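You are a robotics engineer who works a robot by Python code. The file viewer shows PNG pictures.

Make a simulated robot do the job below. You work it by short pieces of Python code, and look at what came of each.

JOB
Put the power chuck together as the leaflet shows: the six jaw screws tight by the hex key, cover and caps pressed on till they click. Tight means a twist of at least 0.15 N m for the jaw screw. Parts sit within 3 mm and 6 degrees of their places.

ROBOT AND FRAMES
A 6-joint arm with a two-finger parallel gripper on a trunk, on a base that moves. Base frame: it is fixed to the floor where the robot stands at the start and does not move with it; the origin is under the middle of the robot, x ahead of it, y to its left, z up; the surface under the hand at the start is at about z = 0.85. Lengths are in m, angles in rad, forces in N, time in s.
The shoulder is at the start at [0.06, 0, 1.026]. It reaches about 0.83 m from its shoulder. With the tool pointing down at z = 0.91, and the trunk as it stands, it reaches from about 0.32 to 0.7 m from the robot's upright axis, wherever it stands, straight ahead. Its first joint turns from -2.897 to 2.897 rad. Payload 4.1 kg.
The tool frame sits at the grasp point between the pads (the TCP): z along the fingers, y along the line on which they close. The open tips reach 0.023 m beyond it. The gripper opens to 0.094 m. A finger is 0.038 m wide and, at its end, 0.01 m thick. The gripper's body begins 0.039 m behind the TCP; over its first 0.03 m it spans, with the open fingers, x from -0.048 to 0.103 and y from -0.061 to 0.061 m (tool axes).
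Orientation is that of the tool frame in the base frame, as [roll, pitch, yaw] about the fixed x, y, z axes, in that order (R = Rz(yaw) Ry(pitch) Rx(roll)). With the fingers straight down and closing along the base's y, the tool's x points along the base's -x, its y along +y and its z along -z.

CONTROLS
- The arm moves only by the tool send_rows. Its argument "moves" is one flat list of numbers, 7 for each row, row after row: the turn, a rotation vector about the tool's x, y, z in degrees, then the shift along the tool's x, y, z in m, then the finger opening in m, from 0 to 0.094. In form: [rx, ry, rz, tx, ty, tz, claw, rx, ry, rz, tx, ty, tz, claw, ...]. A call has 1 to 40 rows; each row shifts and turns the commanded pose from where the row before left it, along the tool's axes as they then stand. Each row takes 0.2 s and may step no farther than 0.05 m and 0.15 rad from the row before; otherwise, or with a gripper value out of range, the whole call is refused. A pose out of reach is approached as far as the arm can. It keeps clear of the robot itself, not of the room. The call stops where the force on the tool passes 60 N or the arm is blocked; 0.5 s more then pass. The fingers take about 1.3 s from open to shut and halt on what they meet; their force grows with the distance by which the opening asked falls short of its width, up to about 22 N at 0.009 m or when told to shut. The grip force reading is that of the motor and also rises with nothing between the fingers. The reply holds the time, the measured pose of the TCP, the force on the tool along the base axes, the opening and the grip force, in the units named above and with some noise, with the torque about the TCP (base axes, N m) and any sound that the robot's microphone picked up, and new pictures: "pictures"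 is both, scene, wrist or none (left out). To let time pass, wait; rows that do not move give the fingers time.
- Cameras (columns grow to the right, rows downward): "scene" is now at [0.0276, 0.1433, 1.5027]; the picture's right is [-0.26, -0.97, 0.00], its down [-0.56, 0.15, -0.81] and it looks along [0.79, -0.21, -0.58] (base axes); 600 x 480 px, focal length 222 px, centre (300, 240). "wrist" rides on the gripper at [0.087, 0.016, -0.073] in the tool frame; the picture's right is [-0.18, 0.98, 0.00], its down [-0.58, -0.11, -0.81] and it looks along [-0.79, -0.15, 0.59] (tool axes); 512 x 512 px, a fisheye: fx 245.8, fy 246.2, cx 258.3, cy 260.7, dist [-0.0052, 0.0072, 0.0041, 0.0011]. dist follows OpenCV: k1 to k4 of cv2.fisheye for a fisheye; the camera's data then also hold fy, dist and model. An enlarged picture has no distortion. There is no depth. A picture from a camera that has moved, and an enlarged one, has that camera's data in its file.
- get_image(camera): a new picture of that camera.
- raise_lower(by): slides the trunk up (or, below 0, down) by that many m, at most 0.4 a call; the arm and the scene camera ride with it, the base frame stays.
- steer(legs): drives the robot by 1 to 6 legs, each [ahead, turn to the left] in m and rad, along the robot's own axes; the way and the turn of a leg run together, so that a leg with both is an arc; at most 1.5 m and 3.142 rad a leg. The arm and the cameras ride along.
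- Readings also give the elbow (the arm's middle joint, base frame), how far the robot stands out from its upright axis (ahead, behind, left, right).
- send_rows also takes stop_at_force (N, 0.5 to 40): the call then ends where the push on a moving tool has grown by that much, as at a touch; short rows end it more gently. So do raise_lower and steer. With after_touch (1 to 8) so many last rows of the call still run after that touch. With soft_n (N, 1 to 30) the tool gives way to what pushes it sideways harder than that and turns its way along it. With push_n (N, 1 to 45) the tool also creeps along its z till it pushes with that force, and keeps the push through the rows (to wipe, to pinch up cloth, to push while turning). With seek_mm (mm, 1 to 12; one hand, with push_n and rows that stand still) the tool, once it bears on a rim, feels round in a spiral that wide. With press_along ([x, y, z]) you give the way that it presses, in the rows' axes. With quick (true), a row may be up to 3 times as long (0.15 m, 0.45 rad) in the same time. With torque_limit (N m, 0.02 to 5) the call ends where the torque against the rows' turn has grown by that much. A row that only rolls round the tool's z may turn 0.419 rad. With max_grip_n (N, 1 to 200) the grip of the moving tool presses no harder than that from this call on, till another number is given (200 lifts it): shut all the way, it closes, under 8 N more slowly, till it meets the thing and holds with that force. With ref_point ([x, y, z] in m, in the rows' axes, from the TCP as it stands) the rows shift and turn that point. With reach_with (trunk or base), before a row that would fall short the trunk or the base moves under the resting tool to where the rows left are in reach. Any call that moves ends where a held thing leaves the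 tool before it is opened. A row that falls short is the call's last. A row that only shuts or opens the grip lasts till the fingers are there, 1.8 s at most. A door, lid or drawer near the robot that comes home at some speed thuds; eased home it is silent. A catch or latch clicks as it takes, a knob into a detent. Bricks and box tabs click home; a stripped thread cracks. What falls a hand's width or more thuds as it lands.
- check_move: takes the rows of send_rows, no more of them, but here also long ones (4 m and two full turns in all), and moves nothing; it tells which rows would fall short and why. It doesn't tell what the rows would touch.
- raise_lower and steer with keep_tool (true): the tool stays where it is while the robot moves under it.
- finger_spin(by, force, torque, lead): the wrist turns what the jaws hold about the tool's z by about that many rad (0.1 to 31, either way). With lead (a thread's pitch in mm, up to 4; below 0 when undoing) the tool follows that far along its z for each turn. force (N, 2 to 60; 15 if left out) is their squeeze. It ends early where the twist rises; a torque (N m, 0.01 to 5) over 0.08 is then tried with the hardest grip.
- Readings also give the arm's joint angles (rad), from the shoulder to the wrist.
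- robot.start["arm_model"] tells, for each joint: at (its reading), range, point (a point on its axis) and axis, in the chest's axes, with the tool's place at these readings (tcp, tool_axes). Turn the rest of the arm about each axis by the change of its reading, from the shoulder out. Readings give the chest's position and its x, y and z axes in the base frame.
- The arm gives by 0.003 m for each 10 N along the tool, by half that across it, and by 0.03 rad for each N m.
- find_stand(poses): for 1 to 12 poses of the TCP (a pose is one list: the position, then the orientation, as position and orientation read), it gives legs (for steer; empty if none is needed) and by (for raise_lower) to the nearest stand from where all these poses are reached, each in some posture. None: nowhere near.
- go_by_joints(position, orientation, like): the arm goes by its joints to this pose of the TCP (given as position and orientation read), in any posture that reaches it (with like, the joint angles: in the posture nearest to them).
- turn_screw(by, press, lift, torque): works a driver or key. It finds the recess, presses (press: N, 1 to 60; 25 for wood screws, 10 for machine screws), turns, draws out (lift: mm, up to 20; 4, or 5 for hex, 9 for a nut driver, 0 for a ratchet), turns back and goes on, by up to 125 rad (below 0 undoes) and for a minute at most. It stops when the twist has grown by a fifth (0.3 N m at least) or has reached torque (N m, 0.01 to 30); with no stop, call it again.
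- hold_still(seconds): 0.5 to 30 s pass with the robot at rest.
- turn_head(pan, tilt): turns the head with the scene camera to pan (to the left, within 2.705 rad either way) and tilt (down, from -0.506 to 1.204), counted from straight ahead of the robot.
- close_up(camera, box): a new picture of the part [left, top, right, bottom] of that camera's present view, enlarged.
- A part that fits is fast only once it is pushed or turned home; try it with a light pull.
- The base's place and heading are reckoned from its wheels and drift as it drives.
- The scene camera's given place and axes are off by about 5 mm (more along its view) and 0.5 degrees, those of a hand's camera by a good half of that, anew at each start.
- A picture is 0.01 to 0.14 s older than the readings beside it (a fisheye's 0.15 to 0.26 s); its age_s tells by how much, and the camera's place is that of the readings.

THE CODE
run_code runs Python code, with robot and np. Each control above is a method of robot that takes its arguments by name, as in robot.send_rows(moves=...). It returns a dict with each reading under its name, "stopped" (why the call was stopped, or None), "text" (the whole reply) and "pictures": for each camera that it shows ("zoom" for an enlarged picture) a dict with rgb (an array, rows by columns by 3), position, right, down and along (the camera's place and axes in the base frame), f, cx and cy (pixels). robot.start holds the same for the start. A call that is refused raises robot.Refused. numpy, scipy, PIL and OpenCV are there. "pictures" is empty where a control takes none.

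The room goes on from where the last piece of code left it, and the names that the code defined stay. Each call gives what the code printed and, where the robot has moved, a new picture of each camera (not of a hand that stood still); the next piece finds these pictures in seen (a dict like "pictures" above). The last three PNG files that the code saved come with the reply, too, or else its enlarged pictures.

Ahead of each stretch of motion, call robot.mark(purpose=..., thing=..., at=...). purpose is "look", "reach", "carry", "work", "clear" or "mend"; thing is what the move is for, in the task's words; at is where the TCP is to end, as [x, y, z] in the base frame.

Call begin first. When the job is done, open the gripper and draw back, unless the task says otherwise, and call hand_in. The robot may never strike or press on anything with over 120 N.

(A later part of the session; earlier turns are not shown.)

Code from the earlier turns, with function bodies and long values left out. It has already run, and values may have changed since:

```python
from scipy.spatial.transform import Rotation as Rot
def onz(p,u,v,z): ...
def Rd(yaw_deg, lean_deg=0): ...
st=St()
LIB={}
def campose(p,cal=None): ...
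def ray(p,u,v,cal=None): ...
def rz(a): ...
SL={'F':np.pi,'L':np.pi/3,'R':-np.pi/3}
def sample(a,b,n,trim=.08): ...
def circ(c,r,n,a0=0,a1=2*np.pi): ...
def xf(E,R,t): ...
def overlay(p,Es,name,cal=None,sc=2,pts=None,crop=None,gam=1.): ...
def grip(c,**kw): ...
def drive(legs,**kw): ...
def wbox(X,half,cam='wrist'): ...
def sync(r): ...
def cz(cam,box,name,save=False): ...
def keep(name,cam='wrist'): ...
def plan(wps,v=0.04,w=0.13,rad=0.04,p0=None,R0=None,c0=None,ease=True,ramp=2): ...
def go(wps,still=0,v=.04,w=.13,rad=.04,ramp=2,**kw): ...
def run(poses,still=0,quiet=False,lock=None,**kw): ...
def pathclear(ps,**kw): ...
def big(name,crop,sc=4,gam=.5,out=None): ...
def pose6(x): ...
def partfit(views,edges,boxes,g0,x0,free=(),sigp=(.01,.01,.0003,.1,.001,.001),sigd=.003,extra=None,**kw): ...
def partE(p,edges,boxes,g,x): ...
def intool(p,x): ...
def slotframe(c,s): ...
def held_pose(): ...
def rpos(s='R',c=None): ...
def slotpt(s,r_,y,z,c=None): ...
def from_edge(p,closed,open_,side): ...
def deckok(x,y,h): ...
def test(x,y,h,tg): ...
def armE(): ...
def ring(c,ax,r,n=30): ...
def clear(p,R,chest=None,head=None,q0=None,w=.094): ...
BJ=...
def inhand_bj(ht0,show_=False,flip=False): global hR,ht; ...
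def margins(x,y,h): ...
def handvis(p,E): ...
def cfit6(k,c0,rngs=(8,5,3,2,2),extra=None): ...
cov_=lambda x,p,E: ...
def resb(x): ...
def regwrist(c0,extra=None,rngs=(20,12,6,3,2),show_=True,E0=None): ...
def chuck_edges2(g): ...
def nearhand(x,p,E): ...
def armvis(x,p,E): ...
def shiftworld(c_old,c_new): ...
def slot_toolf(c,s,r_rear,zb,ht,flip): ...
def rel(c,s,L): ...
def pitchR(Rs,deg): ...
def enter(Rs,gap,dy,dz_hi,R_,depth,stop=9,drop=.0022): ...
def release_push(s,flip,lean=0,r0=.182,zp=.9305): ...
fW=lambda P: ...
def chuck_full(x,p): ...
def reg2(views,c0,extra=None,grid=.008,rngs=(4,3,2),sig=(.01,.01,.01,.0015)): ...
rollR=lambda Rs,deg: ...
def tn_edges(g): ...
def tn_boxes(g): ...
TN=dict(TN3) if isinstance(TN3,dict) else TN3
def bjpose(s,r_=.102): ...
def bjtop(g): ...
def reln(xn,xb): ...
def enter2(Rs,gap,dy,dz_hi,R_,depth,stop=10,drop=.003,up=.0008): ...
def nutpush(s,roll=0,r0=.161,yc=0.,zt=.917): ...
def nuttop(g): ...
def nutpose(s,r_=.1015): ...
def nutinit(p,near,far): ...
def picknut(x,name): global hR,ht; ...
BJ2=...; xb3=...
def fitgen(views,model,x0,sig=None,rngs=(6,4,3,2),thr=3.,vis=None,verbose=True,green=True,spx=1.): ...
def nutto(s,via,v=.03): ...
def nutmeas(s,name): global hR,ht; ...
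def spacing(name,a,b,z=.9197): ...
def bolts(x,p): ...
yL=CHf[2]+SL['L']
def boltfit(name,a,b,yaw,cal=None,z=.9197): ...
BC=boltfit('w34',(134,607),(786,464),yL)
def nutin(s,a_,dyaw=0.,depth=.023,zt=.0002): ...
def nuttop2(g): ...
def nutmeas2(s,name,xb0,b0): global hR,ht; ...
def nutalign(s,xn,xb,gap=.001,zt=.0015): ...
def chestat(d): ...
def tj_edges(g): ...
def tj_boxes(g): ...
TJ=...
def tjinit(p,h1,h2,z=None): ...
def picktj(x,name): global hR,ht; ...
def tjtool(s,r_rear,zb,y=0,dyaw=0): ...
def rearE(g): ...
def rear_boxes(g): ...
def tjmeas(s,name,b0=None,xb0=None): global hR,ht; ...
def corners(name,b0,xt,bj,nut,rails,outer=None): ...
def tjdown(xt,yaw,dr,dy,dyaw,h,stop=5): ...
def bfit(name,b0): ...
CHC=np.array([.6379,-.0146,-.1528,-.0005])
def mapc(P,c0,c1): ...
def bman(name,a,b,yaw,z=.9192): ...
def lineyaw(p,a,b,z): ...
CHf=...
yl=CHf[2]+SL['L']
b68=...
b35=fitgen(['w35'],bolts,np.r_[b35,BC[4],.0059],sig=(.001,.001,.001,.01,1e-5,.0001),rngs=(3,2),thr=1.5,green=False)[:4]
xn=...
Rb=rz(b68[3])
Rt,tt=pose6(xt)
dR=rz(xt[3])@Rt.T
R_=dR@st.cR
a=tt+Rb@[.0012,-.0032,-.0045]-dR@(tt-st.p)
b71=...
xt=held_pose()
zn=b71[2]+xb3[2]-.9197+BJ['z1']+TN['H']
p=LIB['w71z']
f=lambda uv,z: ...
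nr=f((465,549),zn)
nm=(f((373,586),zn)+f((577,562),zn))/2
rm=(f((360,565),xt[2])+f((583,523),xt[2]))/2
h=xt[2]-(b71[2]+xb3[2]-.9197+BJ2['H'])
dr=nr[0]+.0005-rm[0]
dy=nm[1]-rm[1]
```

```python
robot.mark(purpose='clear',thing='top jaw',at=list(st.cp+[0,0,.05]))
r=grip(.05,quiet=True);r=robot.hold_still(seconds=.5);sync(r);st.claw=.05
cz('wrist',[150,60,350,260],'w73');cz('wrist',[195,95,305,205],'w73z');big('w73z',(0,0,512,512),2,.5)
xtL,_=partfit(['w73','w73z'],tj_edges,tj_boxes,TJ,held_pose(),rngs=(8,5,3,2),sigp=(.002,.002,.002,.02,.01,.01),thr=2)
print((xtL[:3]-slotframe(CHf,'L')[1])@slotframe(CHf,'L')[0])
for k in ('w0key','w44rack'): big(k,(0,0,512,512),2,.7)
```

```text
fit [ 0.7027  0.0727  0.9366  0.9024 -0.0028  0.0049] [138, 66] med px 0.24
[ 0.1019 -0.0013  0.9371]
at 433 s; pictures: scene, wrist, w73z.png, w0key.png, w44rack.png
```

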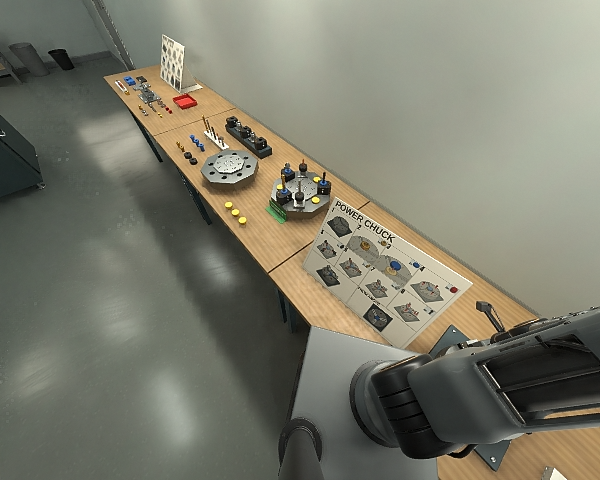

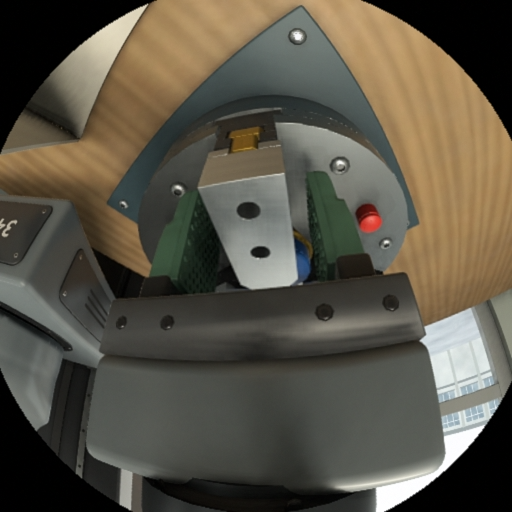

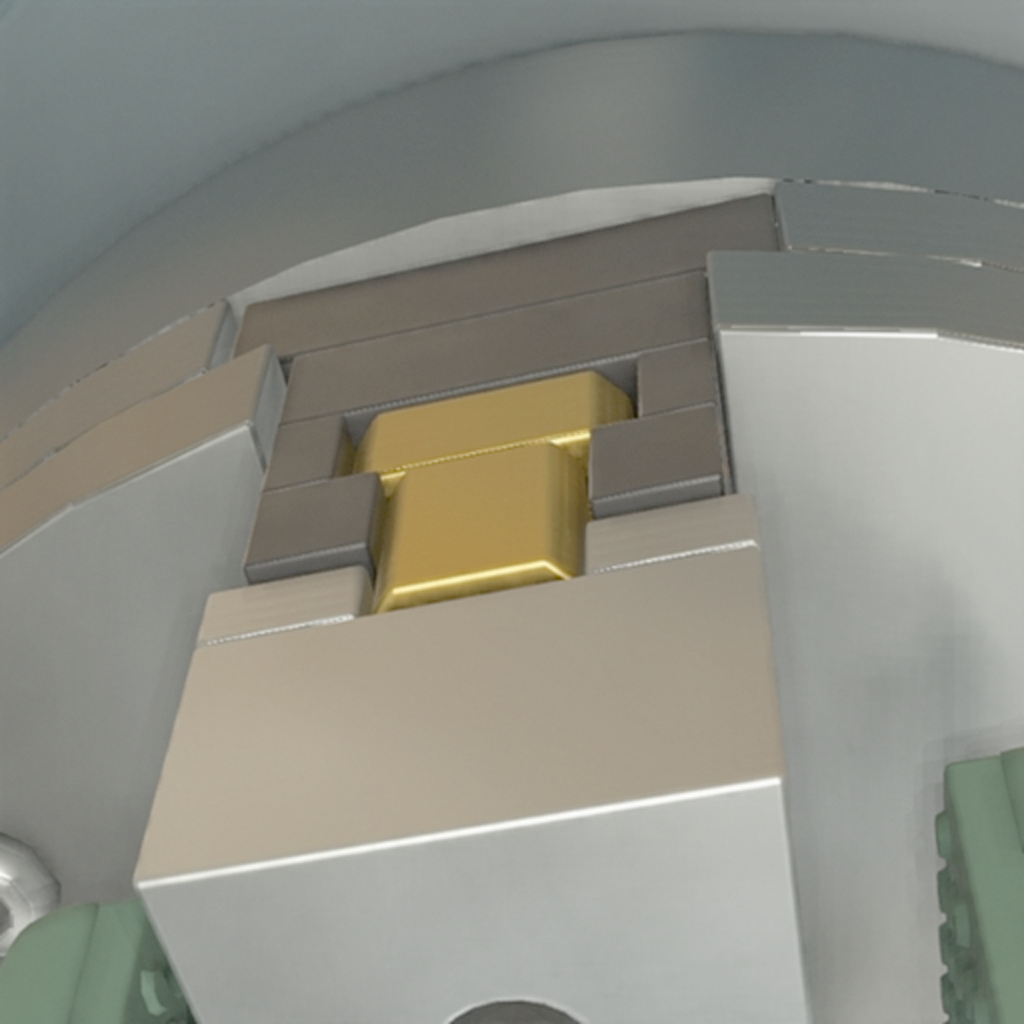

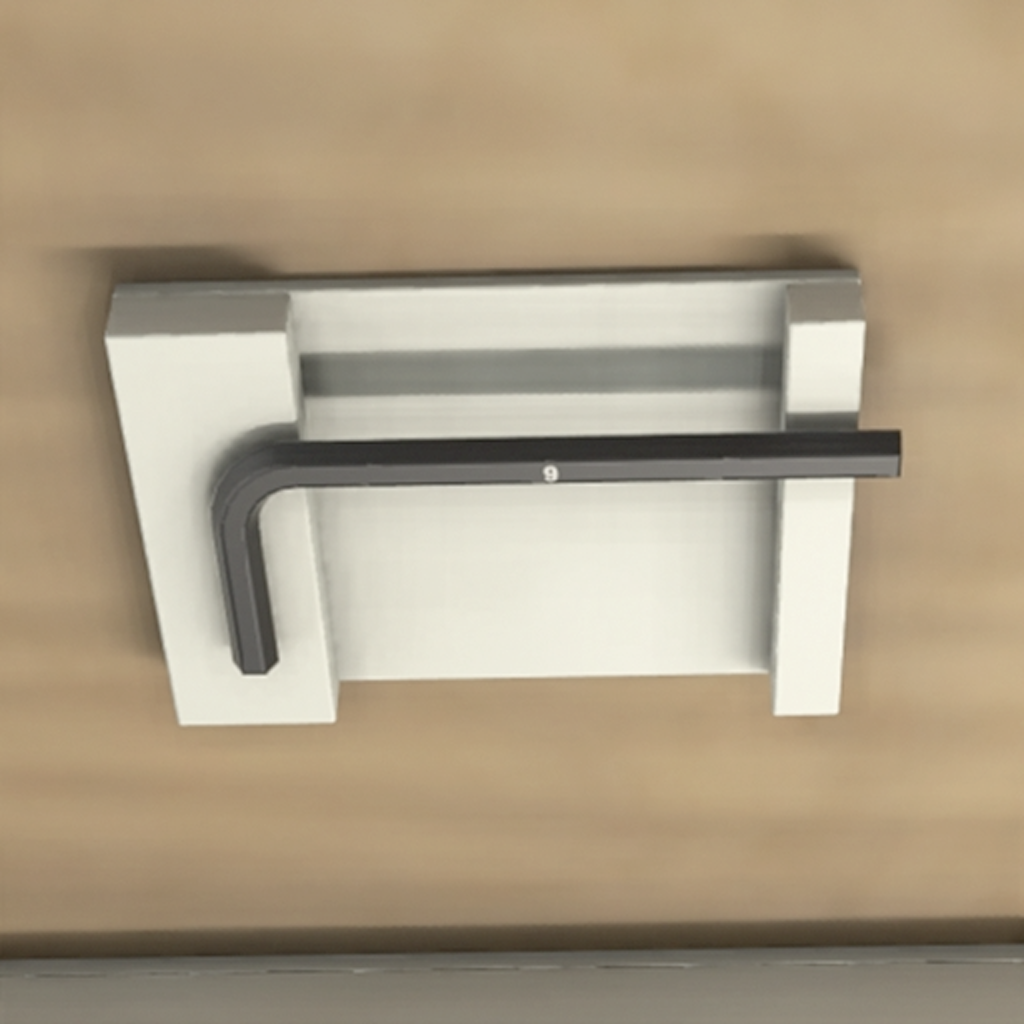

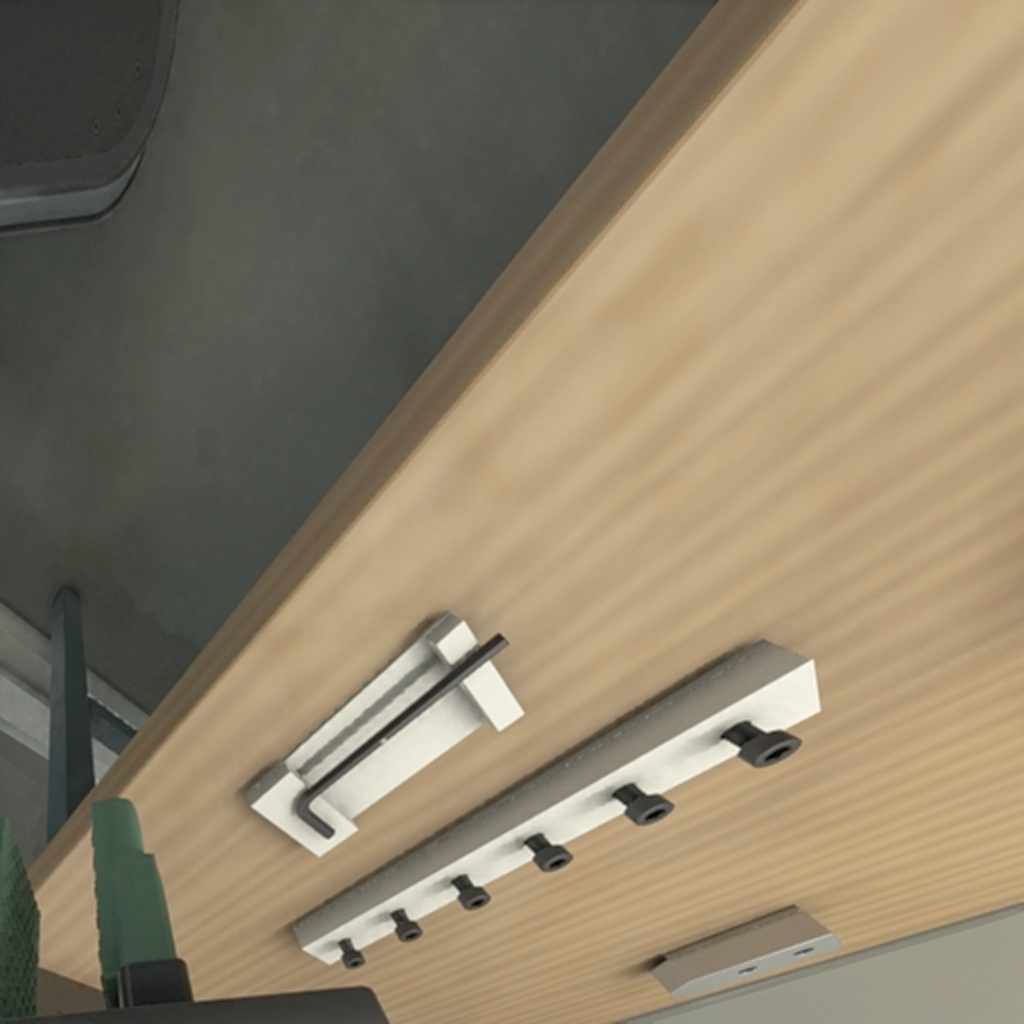

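```python
p=LIB['w36rack']
a=onz(p,297/2,211/2,.8503);o,d=ray(p,187/2,268/2)
t=((a-o)[:2]@d[:2])/(d[:2]@d[:2]);top=o+t*d;print('rack corner',a,'top',top);ZR=top[2]
print('other top corner',onz(p,34/2,307/2,ZR))
def vertical(p,foot,uv):
    o,d=ray(p,*uv);t=((foot-o)[:2]@d[:2])/(d[:2]@d[:2]);return o+t*d
for foot,hd in (((281,400),(181,465)),((493,535),(428,597)),((644,631),(600,690))):
    f=onz(p,foot[0]/2,foot[1]/2,ZR);print(f,vertical(p,f,(hd[0]/2,hd[1]/2)))
def scr_edges(g):
    return np.vstack([circ([0,0,0],g['R'],40)])
big('w36rack',(40,170,180,260),8,.5,'a');big('w59scr',(100,170,220,280),8,.5,'b')
```

```text
rack corner [ 0.5957 -0.2079  0.8503] top [ 0.5957 -0.208   0.8714]
other top corner [ 0.5609 -0.2025  0.8714]
[ 0.574  -0.2266  0.8714] [ 0.574  -0.2264  0.891 ]
[ 0.5678 -0.2623  0.8714] [ 0.5678 -0.262   0.8907]
[ 0.5618 -0.2982  0.8714] [ 0.5618 -0.2982  0.8907]
at 433 s; pictures: a.png, b.png
```

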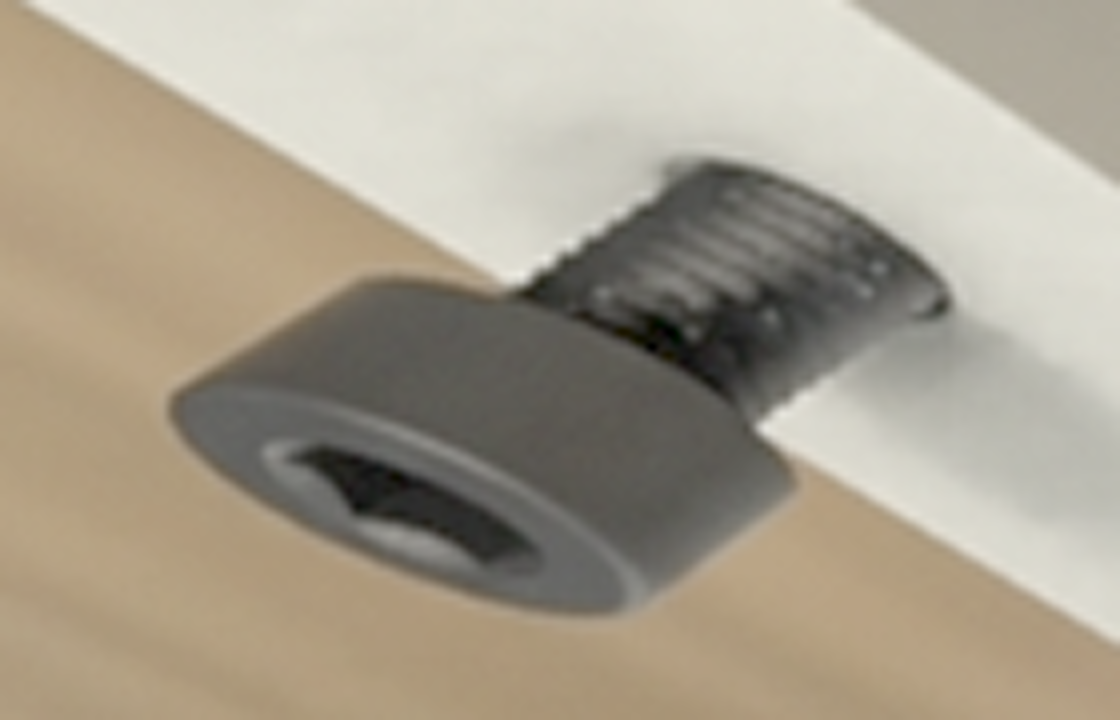

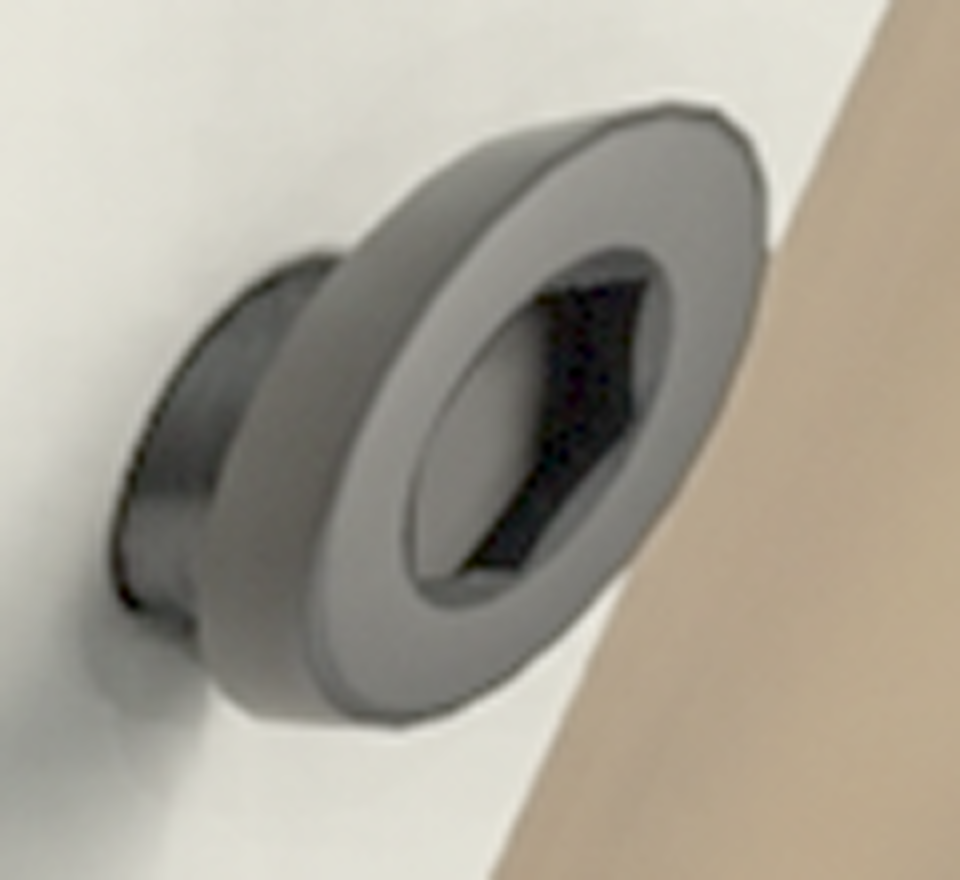

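```python
S0=np.array([.574,-.2266,.8908]);dS=np.array([-.0061,-.0358,0])
scr=[mapc(S0+i*dS,CHC,CHf) for i in range(6)]
o=st.r['robot x, y, heading'];D=-.27*np.array([np.cos(o[2]),np.sin(o[2]),0]);ch=chestat(-.27)
for P,R in ((scr[5]+[0,0,.012],Rd(231)),(scr[5]+[0,0,.06],Rd(231)),(slotpt('F',.088,0,1.075),Rd(171)),(slotpt('L',.088,0,1.06),Rd(231)),(slotpt('R',.088,0,1.075),Rd(111))):
    print(clear(P,R,chest=ch,w=.02))
yRs=np.degrees(CHf[2]+SL['R'])+180
pre=scr[0]-D+[0,0,.075];wps=[(st.cp+[0,0,.05],),(pre,Rd(yRs),.03)]
ps=plan(wps,v=.035,w=.13,rad=.025);pathclear(ps);print([np.round(p,3) for p,R,c_ in ps])
```

```text
(0.435, 'upper', 0.0, array([ 1.3834,  1.1156,  0.    ,  1.1143,  0.    ,  0.9115, -1.7996]))
(0.441, 'upper', 0.0, array([ 1.3834,  1.0194,  0.    ,  1.1425,  0.0001,  0.9796, -1.7996]))
(0.173, 'hand', 0.0, array([0.6294, 0.1914, 0.    , 2.1192, 0.    , 0.8308, 0.0017]))
(0.058, 'hand', 0.0, array([ 0.4755,  0.5912,  0.    ,  1.5611,  0.0001,  0.9892, -0.8917]))
(0.163, 'cam', 0.0, array([0.7779, 0.5726, 0.    , 1.5427, 0.0001, 1.0262, 0.9003]))
min clearance (0.048, 'cam') ik err 0.0 end q [1.1  0.7  0.   1.71 0.   0.73 0.56]
[array([0.68 , 0.044, 0.973]), array([0.681, 0.044, 0.993]), array([0.688, 0.036, 1.007]), array([0.704, 0.02 , 1.004]), array([0.72 , 0.003, 0.998]), array([ 0.736, -0.013,  0.993]), array([ 0.752, -0.03 ,  0.988]), array([ 0.768, -0.046,  0.982]), array([ 0.784, -0.063,  0.977]), array([ 0.8  , -0.079,  0.971]), array([ 0.811, -0.09 ,  0.968]), array([ 0.816, -0.096,  0.966])]
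at 433 s; pictures: none, as the robot has not moved
```

```python
r=run(ps,quiet=True)
robot.mark(purpose='reach',thing='jaw screw',at=list(scr[0]+[0,0,.012]))
r=drive([[-.27,0]])
r=robot.hold_still(seconds=.5);sync(r)
cz('wrist',[170,50,330,210],'w74');big('w74',(0,0,512,512),2,.7)
cz('scene',wbox(np.r_[CHf[:2],.9],60,'scene'),'s22',save=True);keep('W74');
```

```text
t 437.9 p [ 0.5812 -0.2171  0.9656] yaw 111.37 z-axis [-0.0028  0.002  -1.    ] F [0.6, -0.7, 0.4] T [-0.01, -0.02, -0.04] w 0.0299 gf 0.1  
[0.1403, 0.0406, 0.476] [0.1401, 0.0395, 1.1521] [-0.583, 0.007]
at 438 s; pictures: scene, wrist, w74.png, s22.png
```

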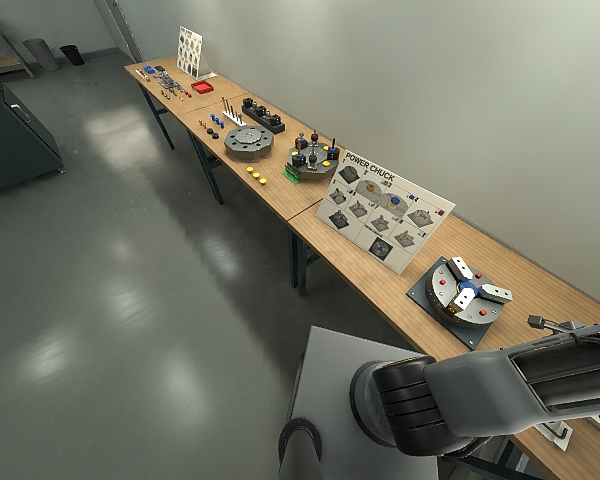

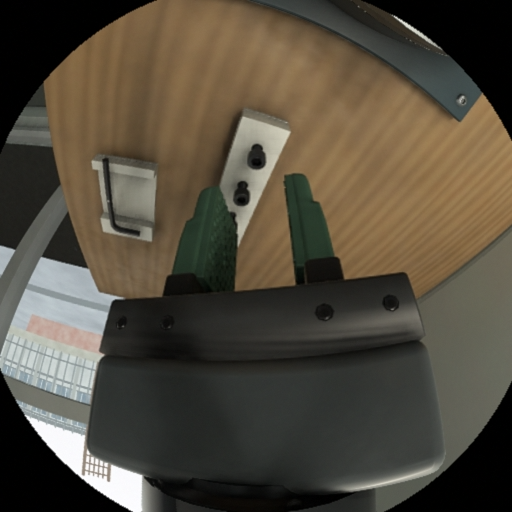

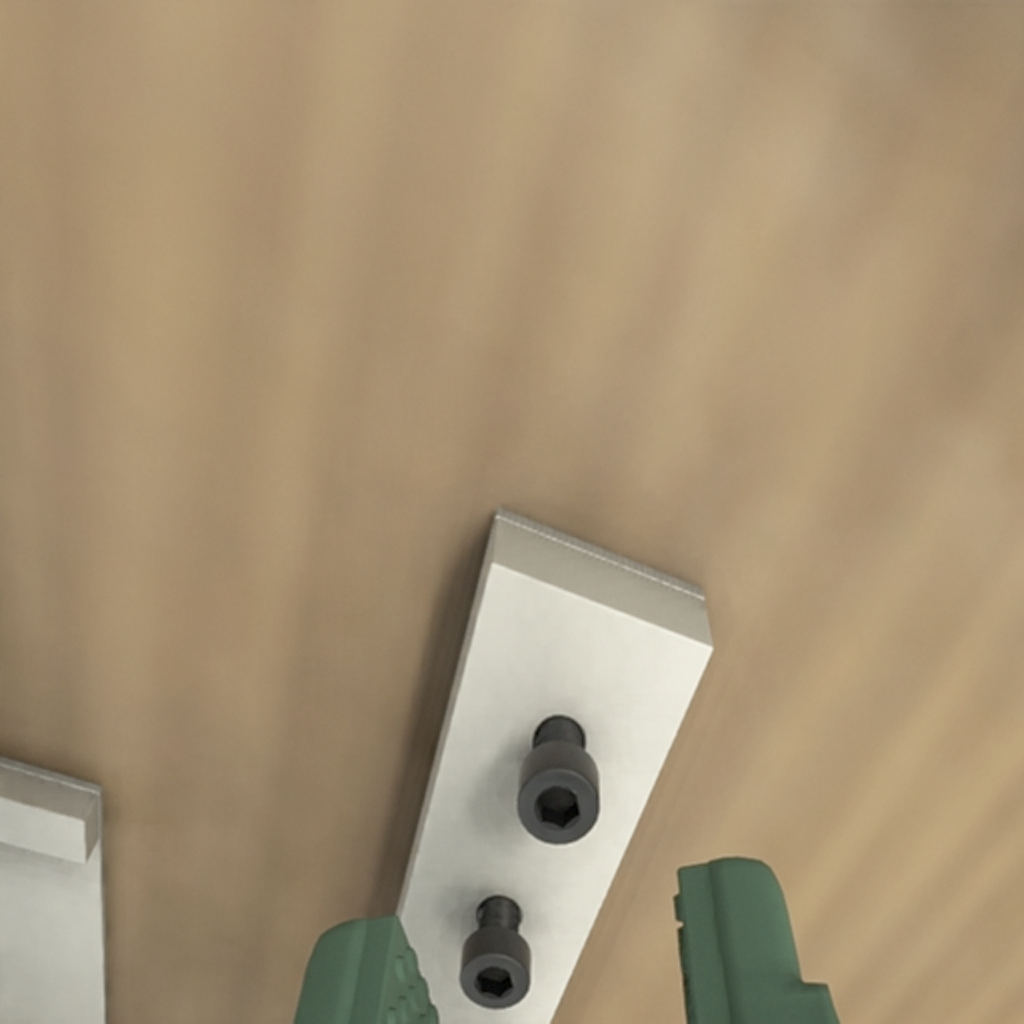

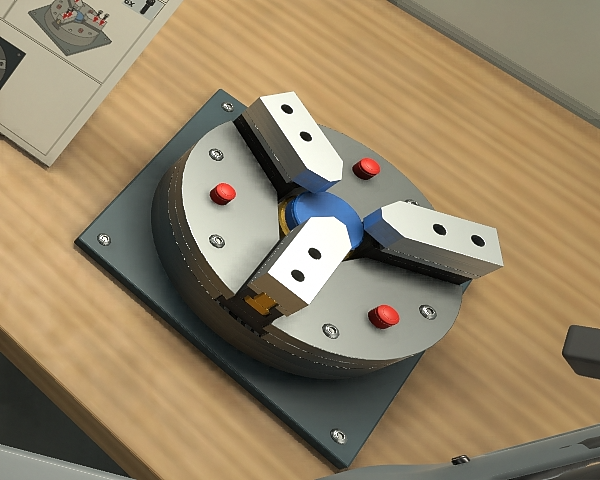

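```python
c=reg2(['s22'],CHf,grid=.008);shiftworld(CHf,c);CHf=c
ZJ=.9368
TJP={}
for s,h1,h2 in (('F',(297.5,275.5),(314.5,253)),('L',(287,108.5),(306,136)),('R',(478,241),(440,229.5))):
    p=LIB['s22'];x,_=partfit(['s22'],tj_edges,tj_boxes,TJ,tjinit(p,h1,h2,ZJ+TJ['H']),rngs=(3,2),sigp=(.005,.005,.0003,.05,.001,.001),thr=2,verbose=False);TJP[s]=x
    R_,t_=slotframe(CHf,s);print(s,np.round((x[:3]-t_)@R_,4),round(np.degrees(x[3]-CHf[2]-SL[s]+np.pi)%360-180,2))
SC=dict(R=.0065,Hh=.008,r=.004,Ls=.030)
def screwE(x,p,g=None,shank=(0.004,.011),tip=False,head=True):
    # x: head-top centre, lean x, lean y
    g=SC if g is None else g;ax=np.array([x[3],x[4],1.]);ax/=np.linalg.norm(ax);R=Rot.align_vectors([ax],[[0,0,1]])[0].as_matrix();o=(np.array(p['position'])-x[:3])@R
    az=np.arctan2(o[1],o[0]);D=np.linalg.norm(o[:2]);E=[]
    def arc(z,r_,a0,a1,n):
        t=np.linspace(a0,a1,n);return np.c_[r_*np.cos(t),r_*np.sin(t),np.full(n,z),-np.sin(t),np.cos(t),np.zeros(n)]
    def side(r_,z0,z1,n):
        b=np.arccos(min(1,r_/D));return [np.c_[np.full(n,r_*np.cos(az+k*b)),np.full(n,r_*np.sin(az+k*b)),np.linspace(z0,z1,n),np.zeros((n,2)),np.ones(n)] for k in (1,-1)]
    if head: E+=[arc(-.0002,g['R']-.0002,az+1.7,az+2*np.pi-1.7,24),arc(-g['Hh'],g['R'],az-1.35,az-.75,6),arc(-g['Hh'],g['R'],az+.75,az+1.35,6)]+side(g['R'],-.001,-g['Hh']+.0005,6)
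    if shank: E+=side(g['r'],-g['Hh']-shank[0],-g['Hh']-shank[1],14)
    if tip: E+=[arc(-g['Hh']-g['Ls'],g['r']-.0003,az-1.2,az+1.2,16)]
    return xf(np.vstack(E),R,x[:3])
p=LIB['w74'];h0=onz(p,558/2,805/2,.8908);print(h0)
def m_(x,p): 
    g=dict(SC,R=x[5],Hh=x[6]);return np.vstack([screwE(x,p,g,shank=(.006,.0105))])
x=fitgen(['w74'],m_,np.r_[h0,0,0,.0065,.008],sig=(.005,.005,.0005,.02,.02,.001,.002),rngs=(5,3,2),thr=2)
overlay(p,[m_(x,p)],'a',sc=6,crop=(200,330,360,512),gam=.6)
p=LIB['w36rack'];x2=fitgen(['w36rack'],lambda x,p:screwE(x,p,dict(SC,R=x[5],Hh=x[6],r=x[7]),shank=(.004,.0105)),np.r_[S0,0,0,.0065,.008,.004],sig=(.001,.001,.001,.03,.03,.001,.002,.001),rngs=(6,4,3,2),thr=2)
overlay(p,[screwE(x2,p,dict(SC,R=x2[5],Hh=x2[6],r=x2[7]),shank=(.004,.0105))],'b',sc=8,crop=(40,170,180,260),gam=.6)
```

```text
fit [ 0.6439 -0.0074 -0.146  -0.0005] [430] med px 0.25
hole spacing 0.02643414487658502
F [0.1032 0.0001 0.9373] 0.22
hole spacing 0.026167088568423407
L [0.1007 0.0015 0.9373] -0.02
hole spacing 0.025710114143155726
R [ 0.1005 -0.0009  0.9373] 0.07
[ 0.58   -0.2196  0.8908]
fit [ 0.5802 -0.2202  0.8909 -0.0053 -0.0065  0.0064  0.0084] [71] med px 0.26
fit [ 0.5737 -0.2266  0.8913  0.0022  0.0058  0.0064  0.0081  0.0038] [76] med px 0.03
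at 438 s; pictures: a.png, b.png
```

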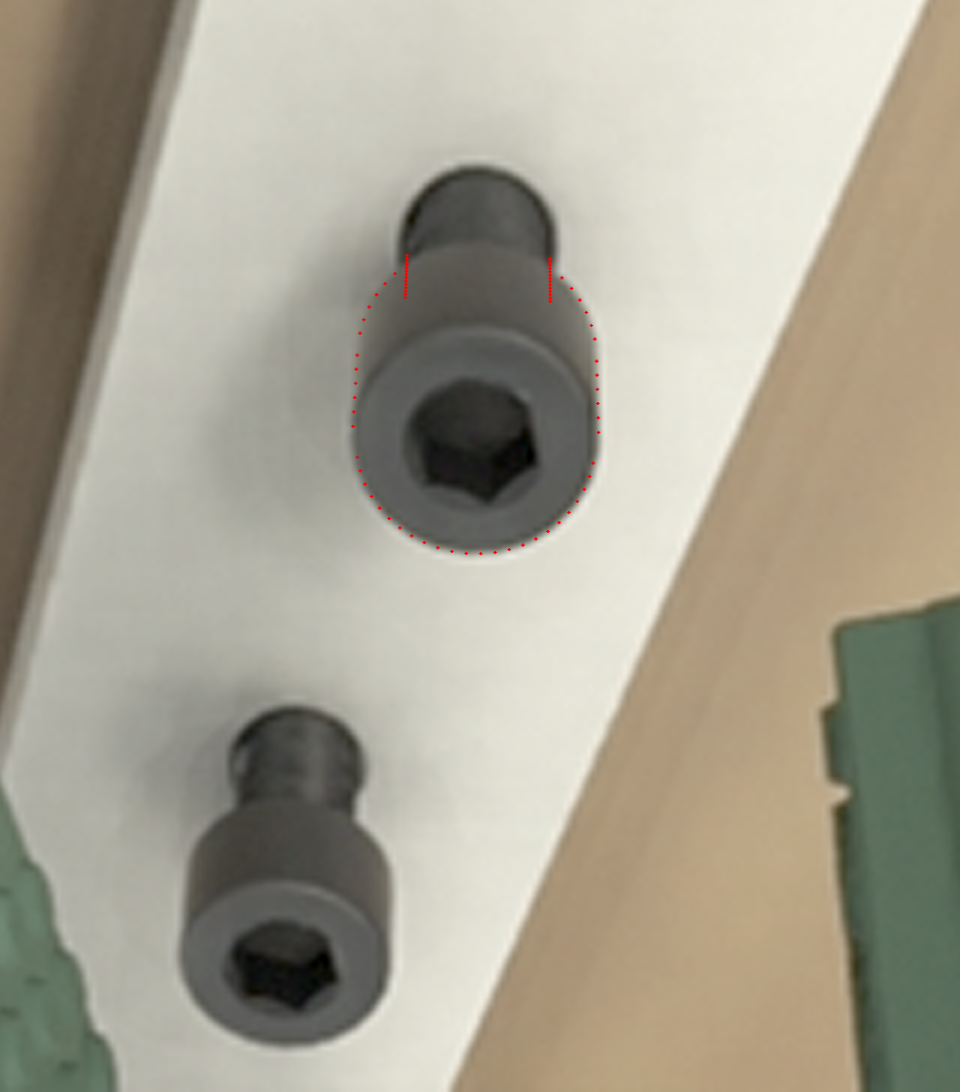

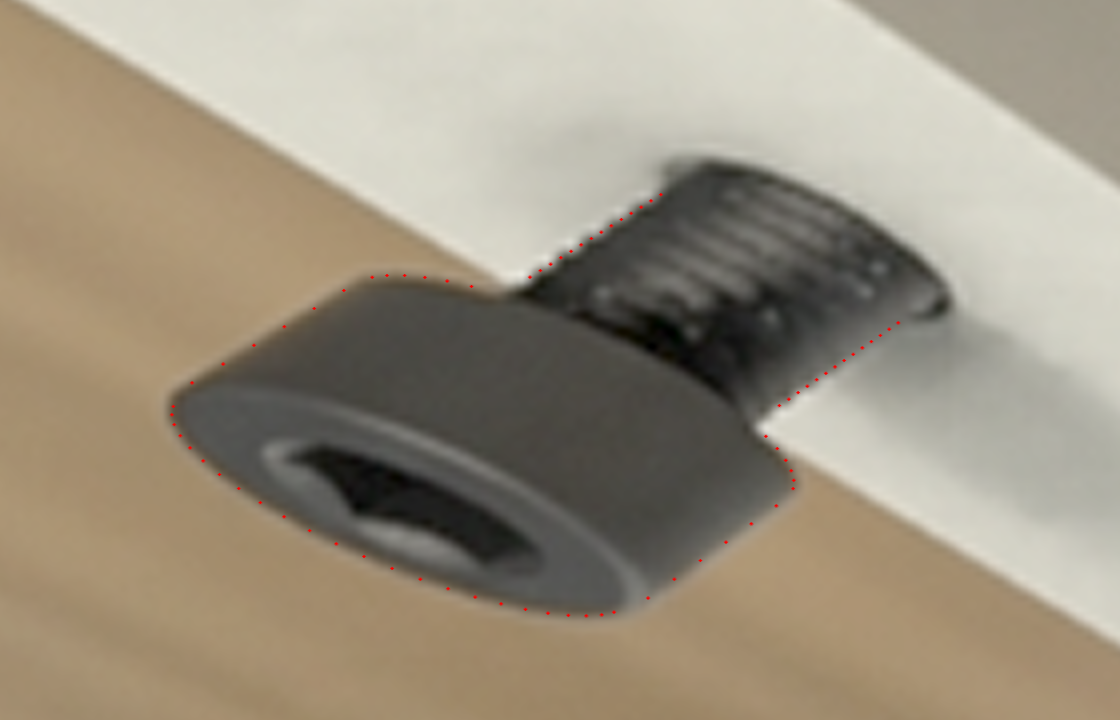

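```python
SC.update(R=.00645,Hh=.0081,r=.0039)
def scrfit(name,x0,shank=(.006,.0105),tip=False,sig=(.004,.004,.0005,.015,.015),rngs=(8,5,3,2),head=True):
    return fitgen([name],lambda x,p:screwE(x,p,SC,shank,tip,head),x0,sig=sig,rngs=rngs,thr=2)
s1=scrfit('w74',np.r_[x[:3],0,0]);off=s1[:3]-scr[0];off[2]=0;scr=[a+off for a in scr]
Rp=Rd(yRs);ZG=.0125
r=go([(s1[:3]+[0,0,.04],Rp,.028),(s1[:3]+[0,0,ZG],Rp,.024)],v=.016,ramp=1,still=2)
cz('wrist',[200,130,300,230],'w75');p=LIB['w75'];x=scrfit('w75',s1,shank=(.003,.0105));print('in tool',(x[:3]-st.p)@st.R)
overlay(p,[screwE(x,p,SC,(.003,.0105))],'a',sc=2,gam=.6)
```

```text
fit [ 0.5802 -0.2201  0.8911 -0.0087 -0.0048] [67] med px 0.23
t 439.9 p [ 0.5799 -0.2198  0.9035] yaw 111.43 z-axis [ 0.0011 -0.0046 -1.    ] F [0.2, 0.0, -0.4] T [0.01, -0.01, 0.0] w 0.0233 gf 0.0  
   > mean force: [-0.07, 0.29, -0.04]
   cam-cmd [ 0.1  0.8 -0.1] tcp-cmd [-1.   0.3 -0.4] deg [-0.26 -0.06 -0.2 ] q [1.112, 0.84, 0.0, 1.688, -0.002, 0.611, 0.562] chest z 1.1521
fit [ 0.5801 -0.2201  0.8917 -0.008  -0.009 ] [51] med px 0.54
in tool [-0.0003  0.0001  0.0118]
at 440 s; pictures: scene, wrist, a.png
```

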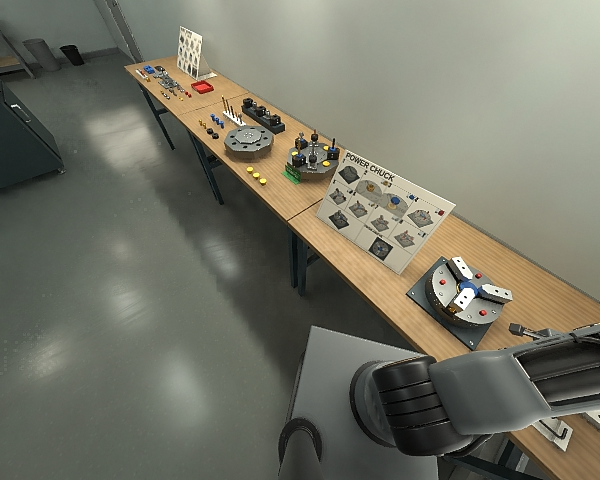

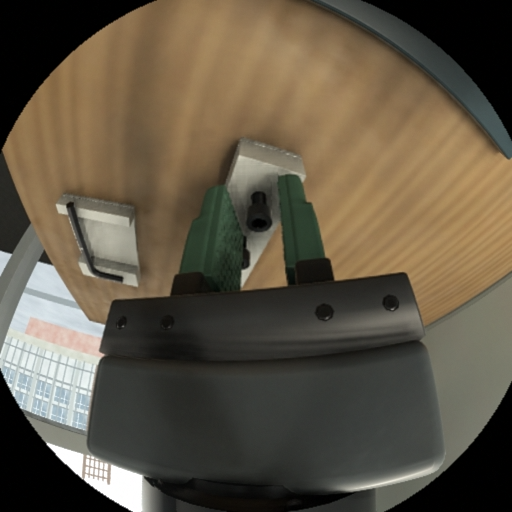

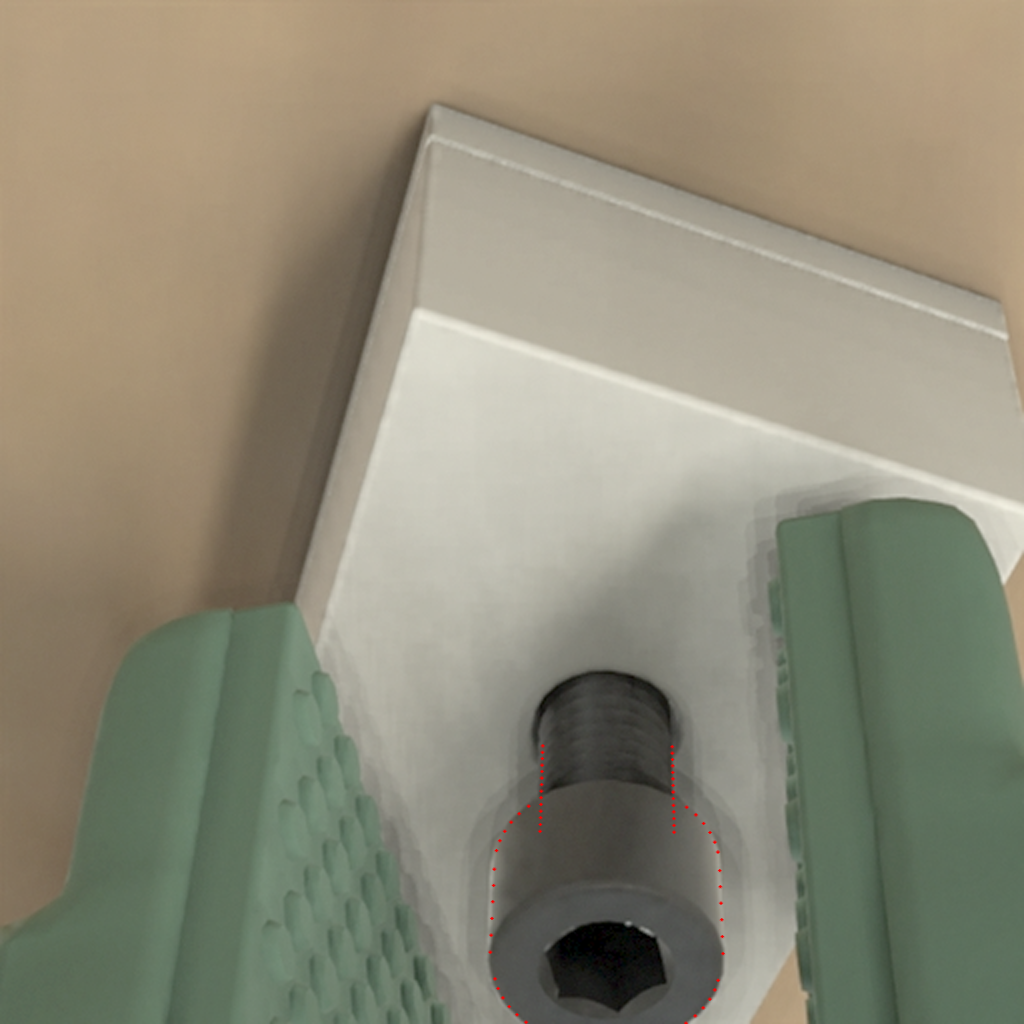

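```python
def hole(s,i):
    R,t=pose6(TJP[s]);return t+R@[TJ['x1' if i==0 else 'x2'],0,TJ['H']]
def scrcarry(s,i,Rp,hs,via=None,zc=.0035):
    Hh=hole(s,i);tgt=Hh+[0,0,zc+SC['Hh']+SC['Ls']]-Rp@hs;p0=st.cp.copy()
    ps=plan([(p0+[0,0,.024],)],v=.008,ramp=1)[:-1]
    d=(tgt-p0)[:2];u=np.r_[d/np.linalg.norm(d),0]
    if via is None: via=[(tgt-u*.06+[0,0,.004],Rp)]
    ps+=plan([(p0+[0,0,.04],)]+via+[(tgt-u*.012+[0,0,.004],Rp),(tgt,Rp)],p0=ps[-1][0],v=.022,w=.12,rad=.025,ramp=1)
    worst=1
    for p,R,c_ in ps:
        tip=p+R@hs-[0,0,SC['Hh']+SC['Ls']]
        for k in TJP:
            Rj,tj=pose6(TJP[k]);q=(tip-tj)@Rj;dd=np.linalg.norm(np.maximum(0,np.maximum(np.array([-TJ['L'],-TJ['a'],-.09])-q,q-np.array([0,TJ['a'],TJ['H']]))));worst=min(worst,dd)
        if np.linalg.norm((tip-np.r_[CHf[:2],0])[:2])<.112 and tip[2]<.94: worst=-1
        for Q in PLACED:
            if np.linalg.norm((tip-Q)[:2])<.013 and tip[2]<Q[2]+.004: worst=-2
    print('tip clearance',round(worst,4),len(ps));assert worst>zc-.0006
    robot.mark(purpose='carry',thing='jaw screw',at=list(tgt-[0,0,.026]))
    return run(ps,still=3)
PLACED=[]
hs=(x[:3]-st.p)@st.R;hs[1]=0
r=grip(0.)
r=scrcarry('R',0,Rp,hs)
cz('wrist',[200,130,310,240],'w76');big('w76',(0,0,512,512),2,.6);cz('wrist',[150,40,350,240],'w76b');big('w76b',(0,0,512,512),2,.6)
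```

```text
t 440.7 p [ 0.5799 -0.2198  0.9035] yaw 111.44 z-axis [ 0.0013 -0.0047 -1.    ] F [-0.1, -0.5, 0.8] T [-0.04, 0.01, -0.03] w 0.0119 gf 22.5  
   > mean force: [0.08, -0.09, 0.31]
   cam-cmd [0.4 0.5 0.2] tcp-cmd [-0.7  0.  -0.2] deg [-0.19 -0.06 -0.13] q [1.112, 0.84, 0.0, 1.688, -0.002, 0.611, 0.562] chest z 1.1521
tip clearance 0.0035 14
t 444.2 p [ 0.674  -0.087   1.0179] yaw 111.81 z-axis [-0.0049  0.0007 -1.    ] F [0.0, 0.2, -1.0] T [0.0, 0.04, 0.03] w 0.0119 gf 22.2  
   > mean force: [-0.11, 0.09, -0.24]
   cam-cmd [-0.9  0.7 -0.4] tcp-cmd [-1.9  0.1 -0.2] deg [0.04 0.28 0.17] q [0.784, 0.658, 0.0, 1.59, 0.002, 0.897, 0.88] chest z 1.1521
at 444 s; pictures: scene, wrist, w76.png, w76b.png
```

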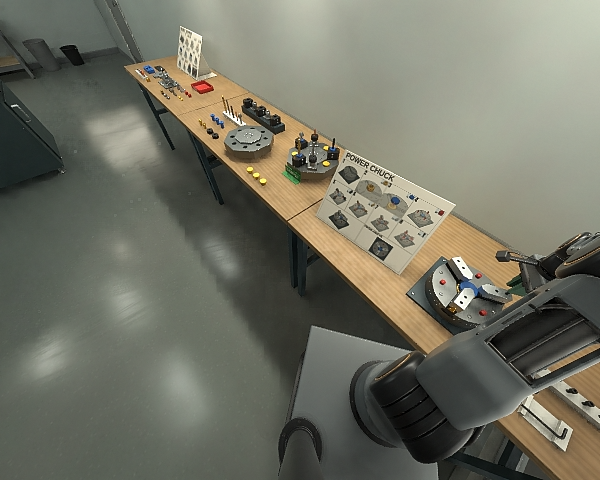

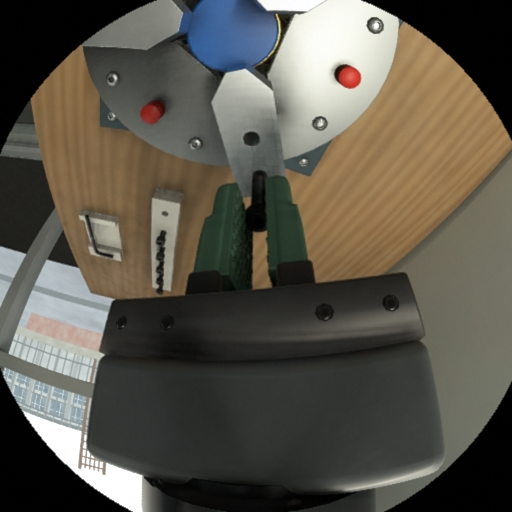

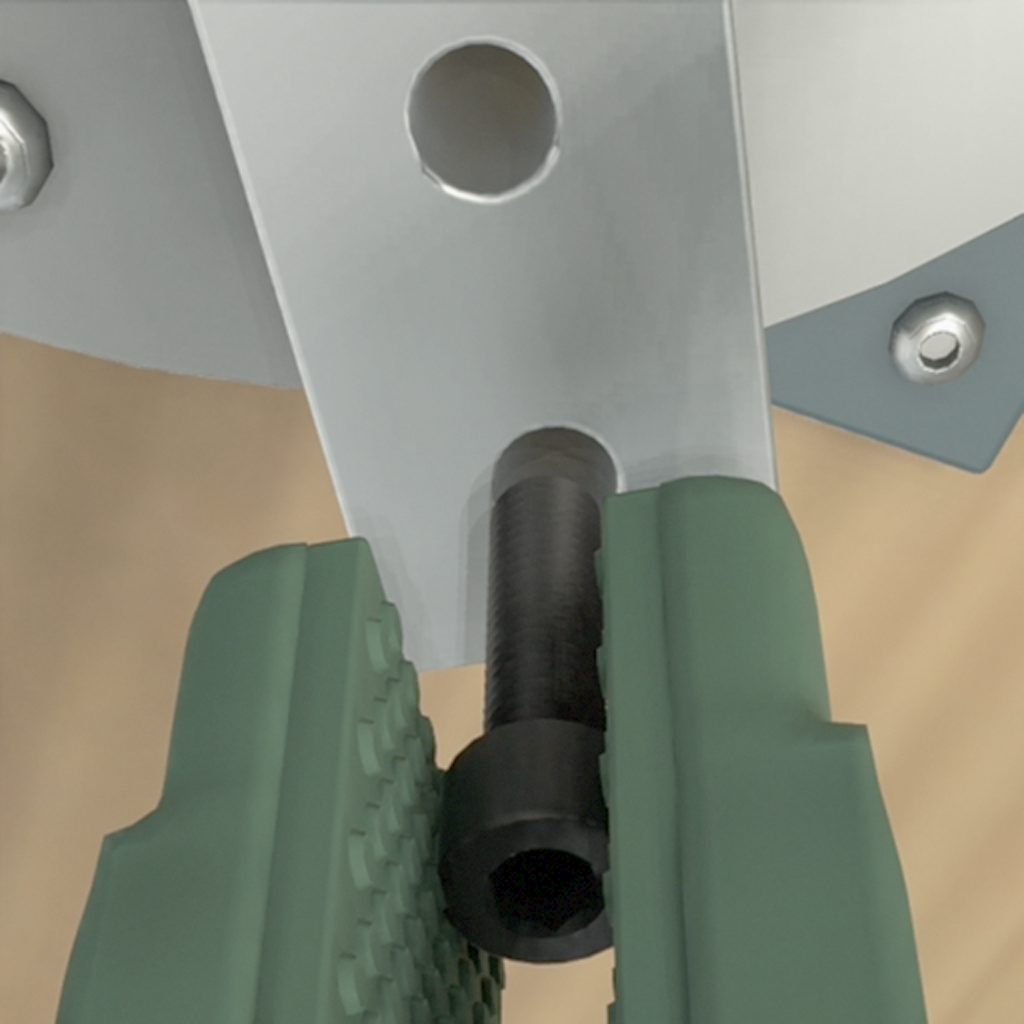

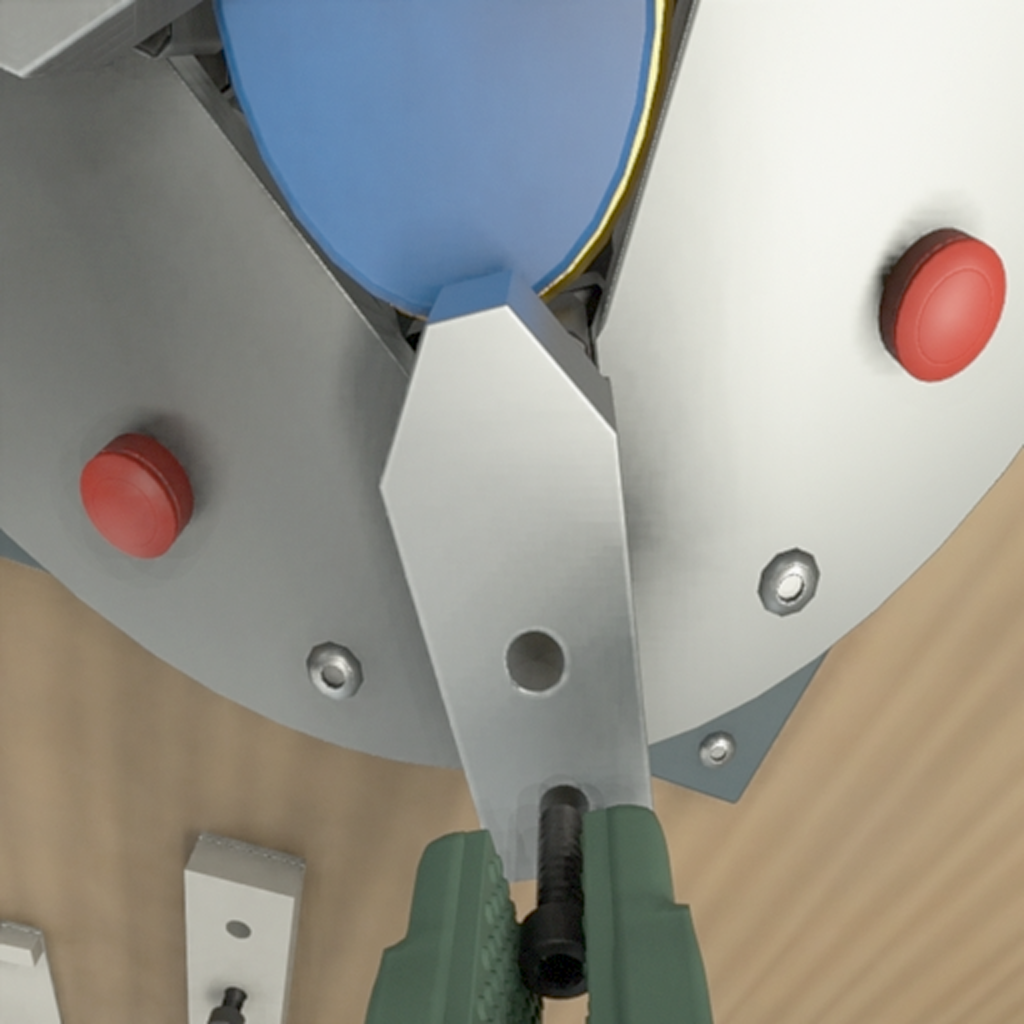

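```python
def tjtop(g):
    L,a,H,ln,an=[g[k] for k in ('L','a','H','ln','an')];E=[]
    for k in (1,-1): E+=[sample([0,k*a,H],[-L+ln,k*a,H],30,.03),sample([-L+ln,k*a,H],[-L,k*an,H],10,.1)]
    return np.vstack(E+[sample([0,-a,H],[0,a,H],16,.05),sample([-L,-an,H],[-L,an,H],8,.1),circ([g['x1'],0,H],g['rh'],28),circ([g['x2'],0,H],g['rh'],28)])
def notscrew(heads):
    def f(x,p,E):
        o=campose(p)[0];m=np.ones(len(E),bool)
        for h in heads:
            for z,r_ in [(z,.0073) for z in np.linspace(0,-.008,4)]+[(z,.0047) for z in np.linspace(-.008,-.038,14)]:
                c=np.array(h[:3])+[0,0,z];d=E[:,:3]-o;L=np.linalg.norm(d,axis=1);d=d/L[:,None];t=d@(c-o);m&=~((np.linalg.norm(o+d*t[:,None]-c,axis=1)<r_)&(t<L+.002))
        return m
    return f
h=st.p+st.R@hs
xj,_=partfit(['w76','w76b'],tjtop,tj_boxes,TJ,TJP['R'],rngs=(10,6,4,2),sigp=(.004,.004,.002,.03,.001,.001),thr=1.5,extra=notscrew([h]))
p=LIB['w76'];xs=fitgen(['w76'],lambda x,p:screwE(x,p,dict(SC,Ls=x[5]),(.009,.028),True),np.r_[h,0,0,.03],sig=(.0005,.0005,.0005,.008,.008,.003),rngs=(8,5,3,2),thr=1.5)
overlay(p,[partE(p,tjtop,tj_boxes,TJ,xj),screwE(xs,p,dict(SC,Ls=xs[5]),(.009,.028),True)],'a',sc=2,gam=.6)
q=cz('scene',wbox(hole('R',0)+[0,0,.012],15,'scene'),'s23');overlay(q,[partE(q,tjtop,tj_boxes,TJ,xj),screwE(xs,q,dict(SC,Ls=xs[5]),(.009,.028),True)],'b',sc=2,gam=.6)
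Rj,tj=pose6(xj);tip=xs[:3]-np.array([xs[3],xs[4],1])*(SC['Hh']+xs[5]);print('tip vs hole',np.round(((tip-tj)@Rj-[TJ['x1'],0,TJ['H']])*1e3,2),'head in tool',(xs[:3]-st.p)@st.R)
```

```text
fit [ 0.6798 -0.1014  0.9359 -1.1982 -0.0002  0.0001] [73, 115] med px 0.25
fit [ 0.6736 -0.0872  1.0063 -0.0008 -0.0004  0.0292] [42] med px 0.24
tip vs hole [-0.69 -0.58  5.17] head in tool [-0.0001 -0.0004  0.0116]
at 444 s; pictures: a.png, b.png
```

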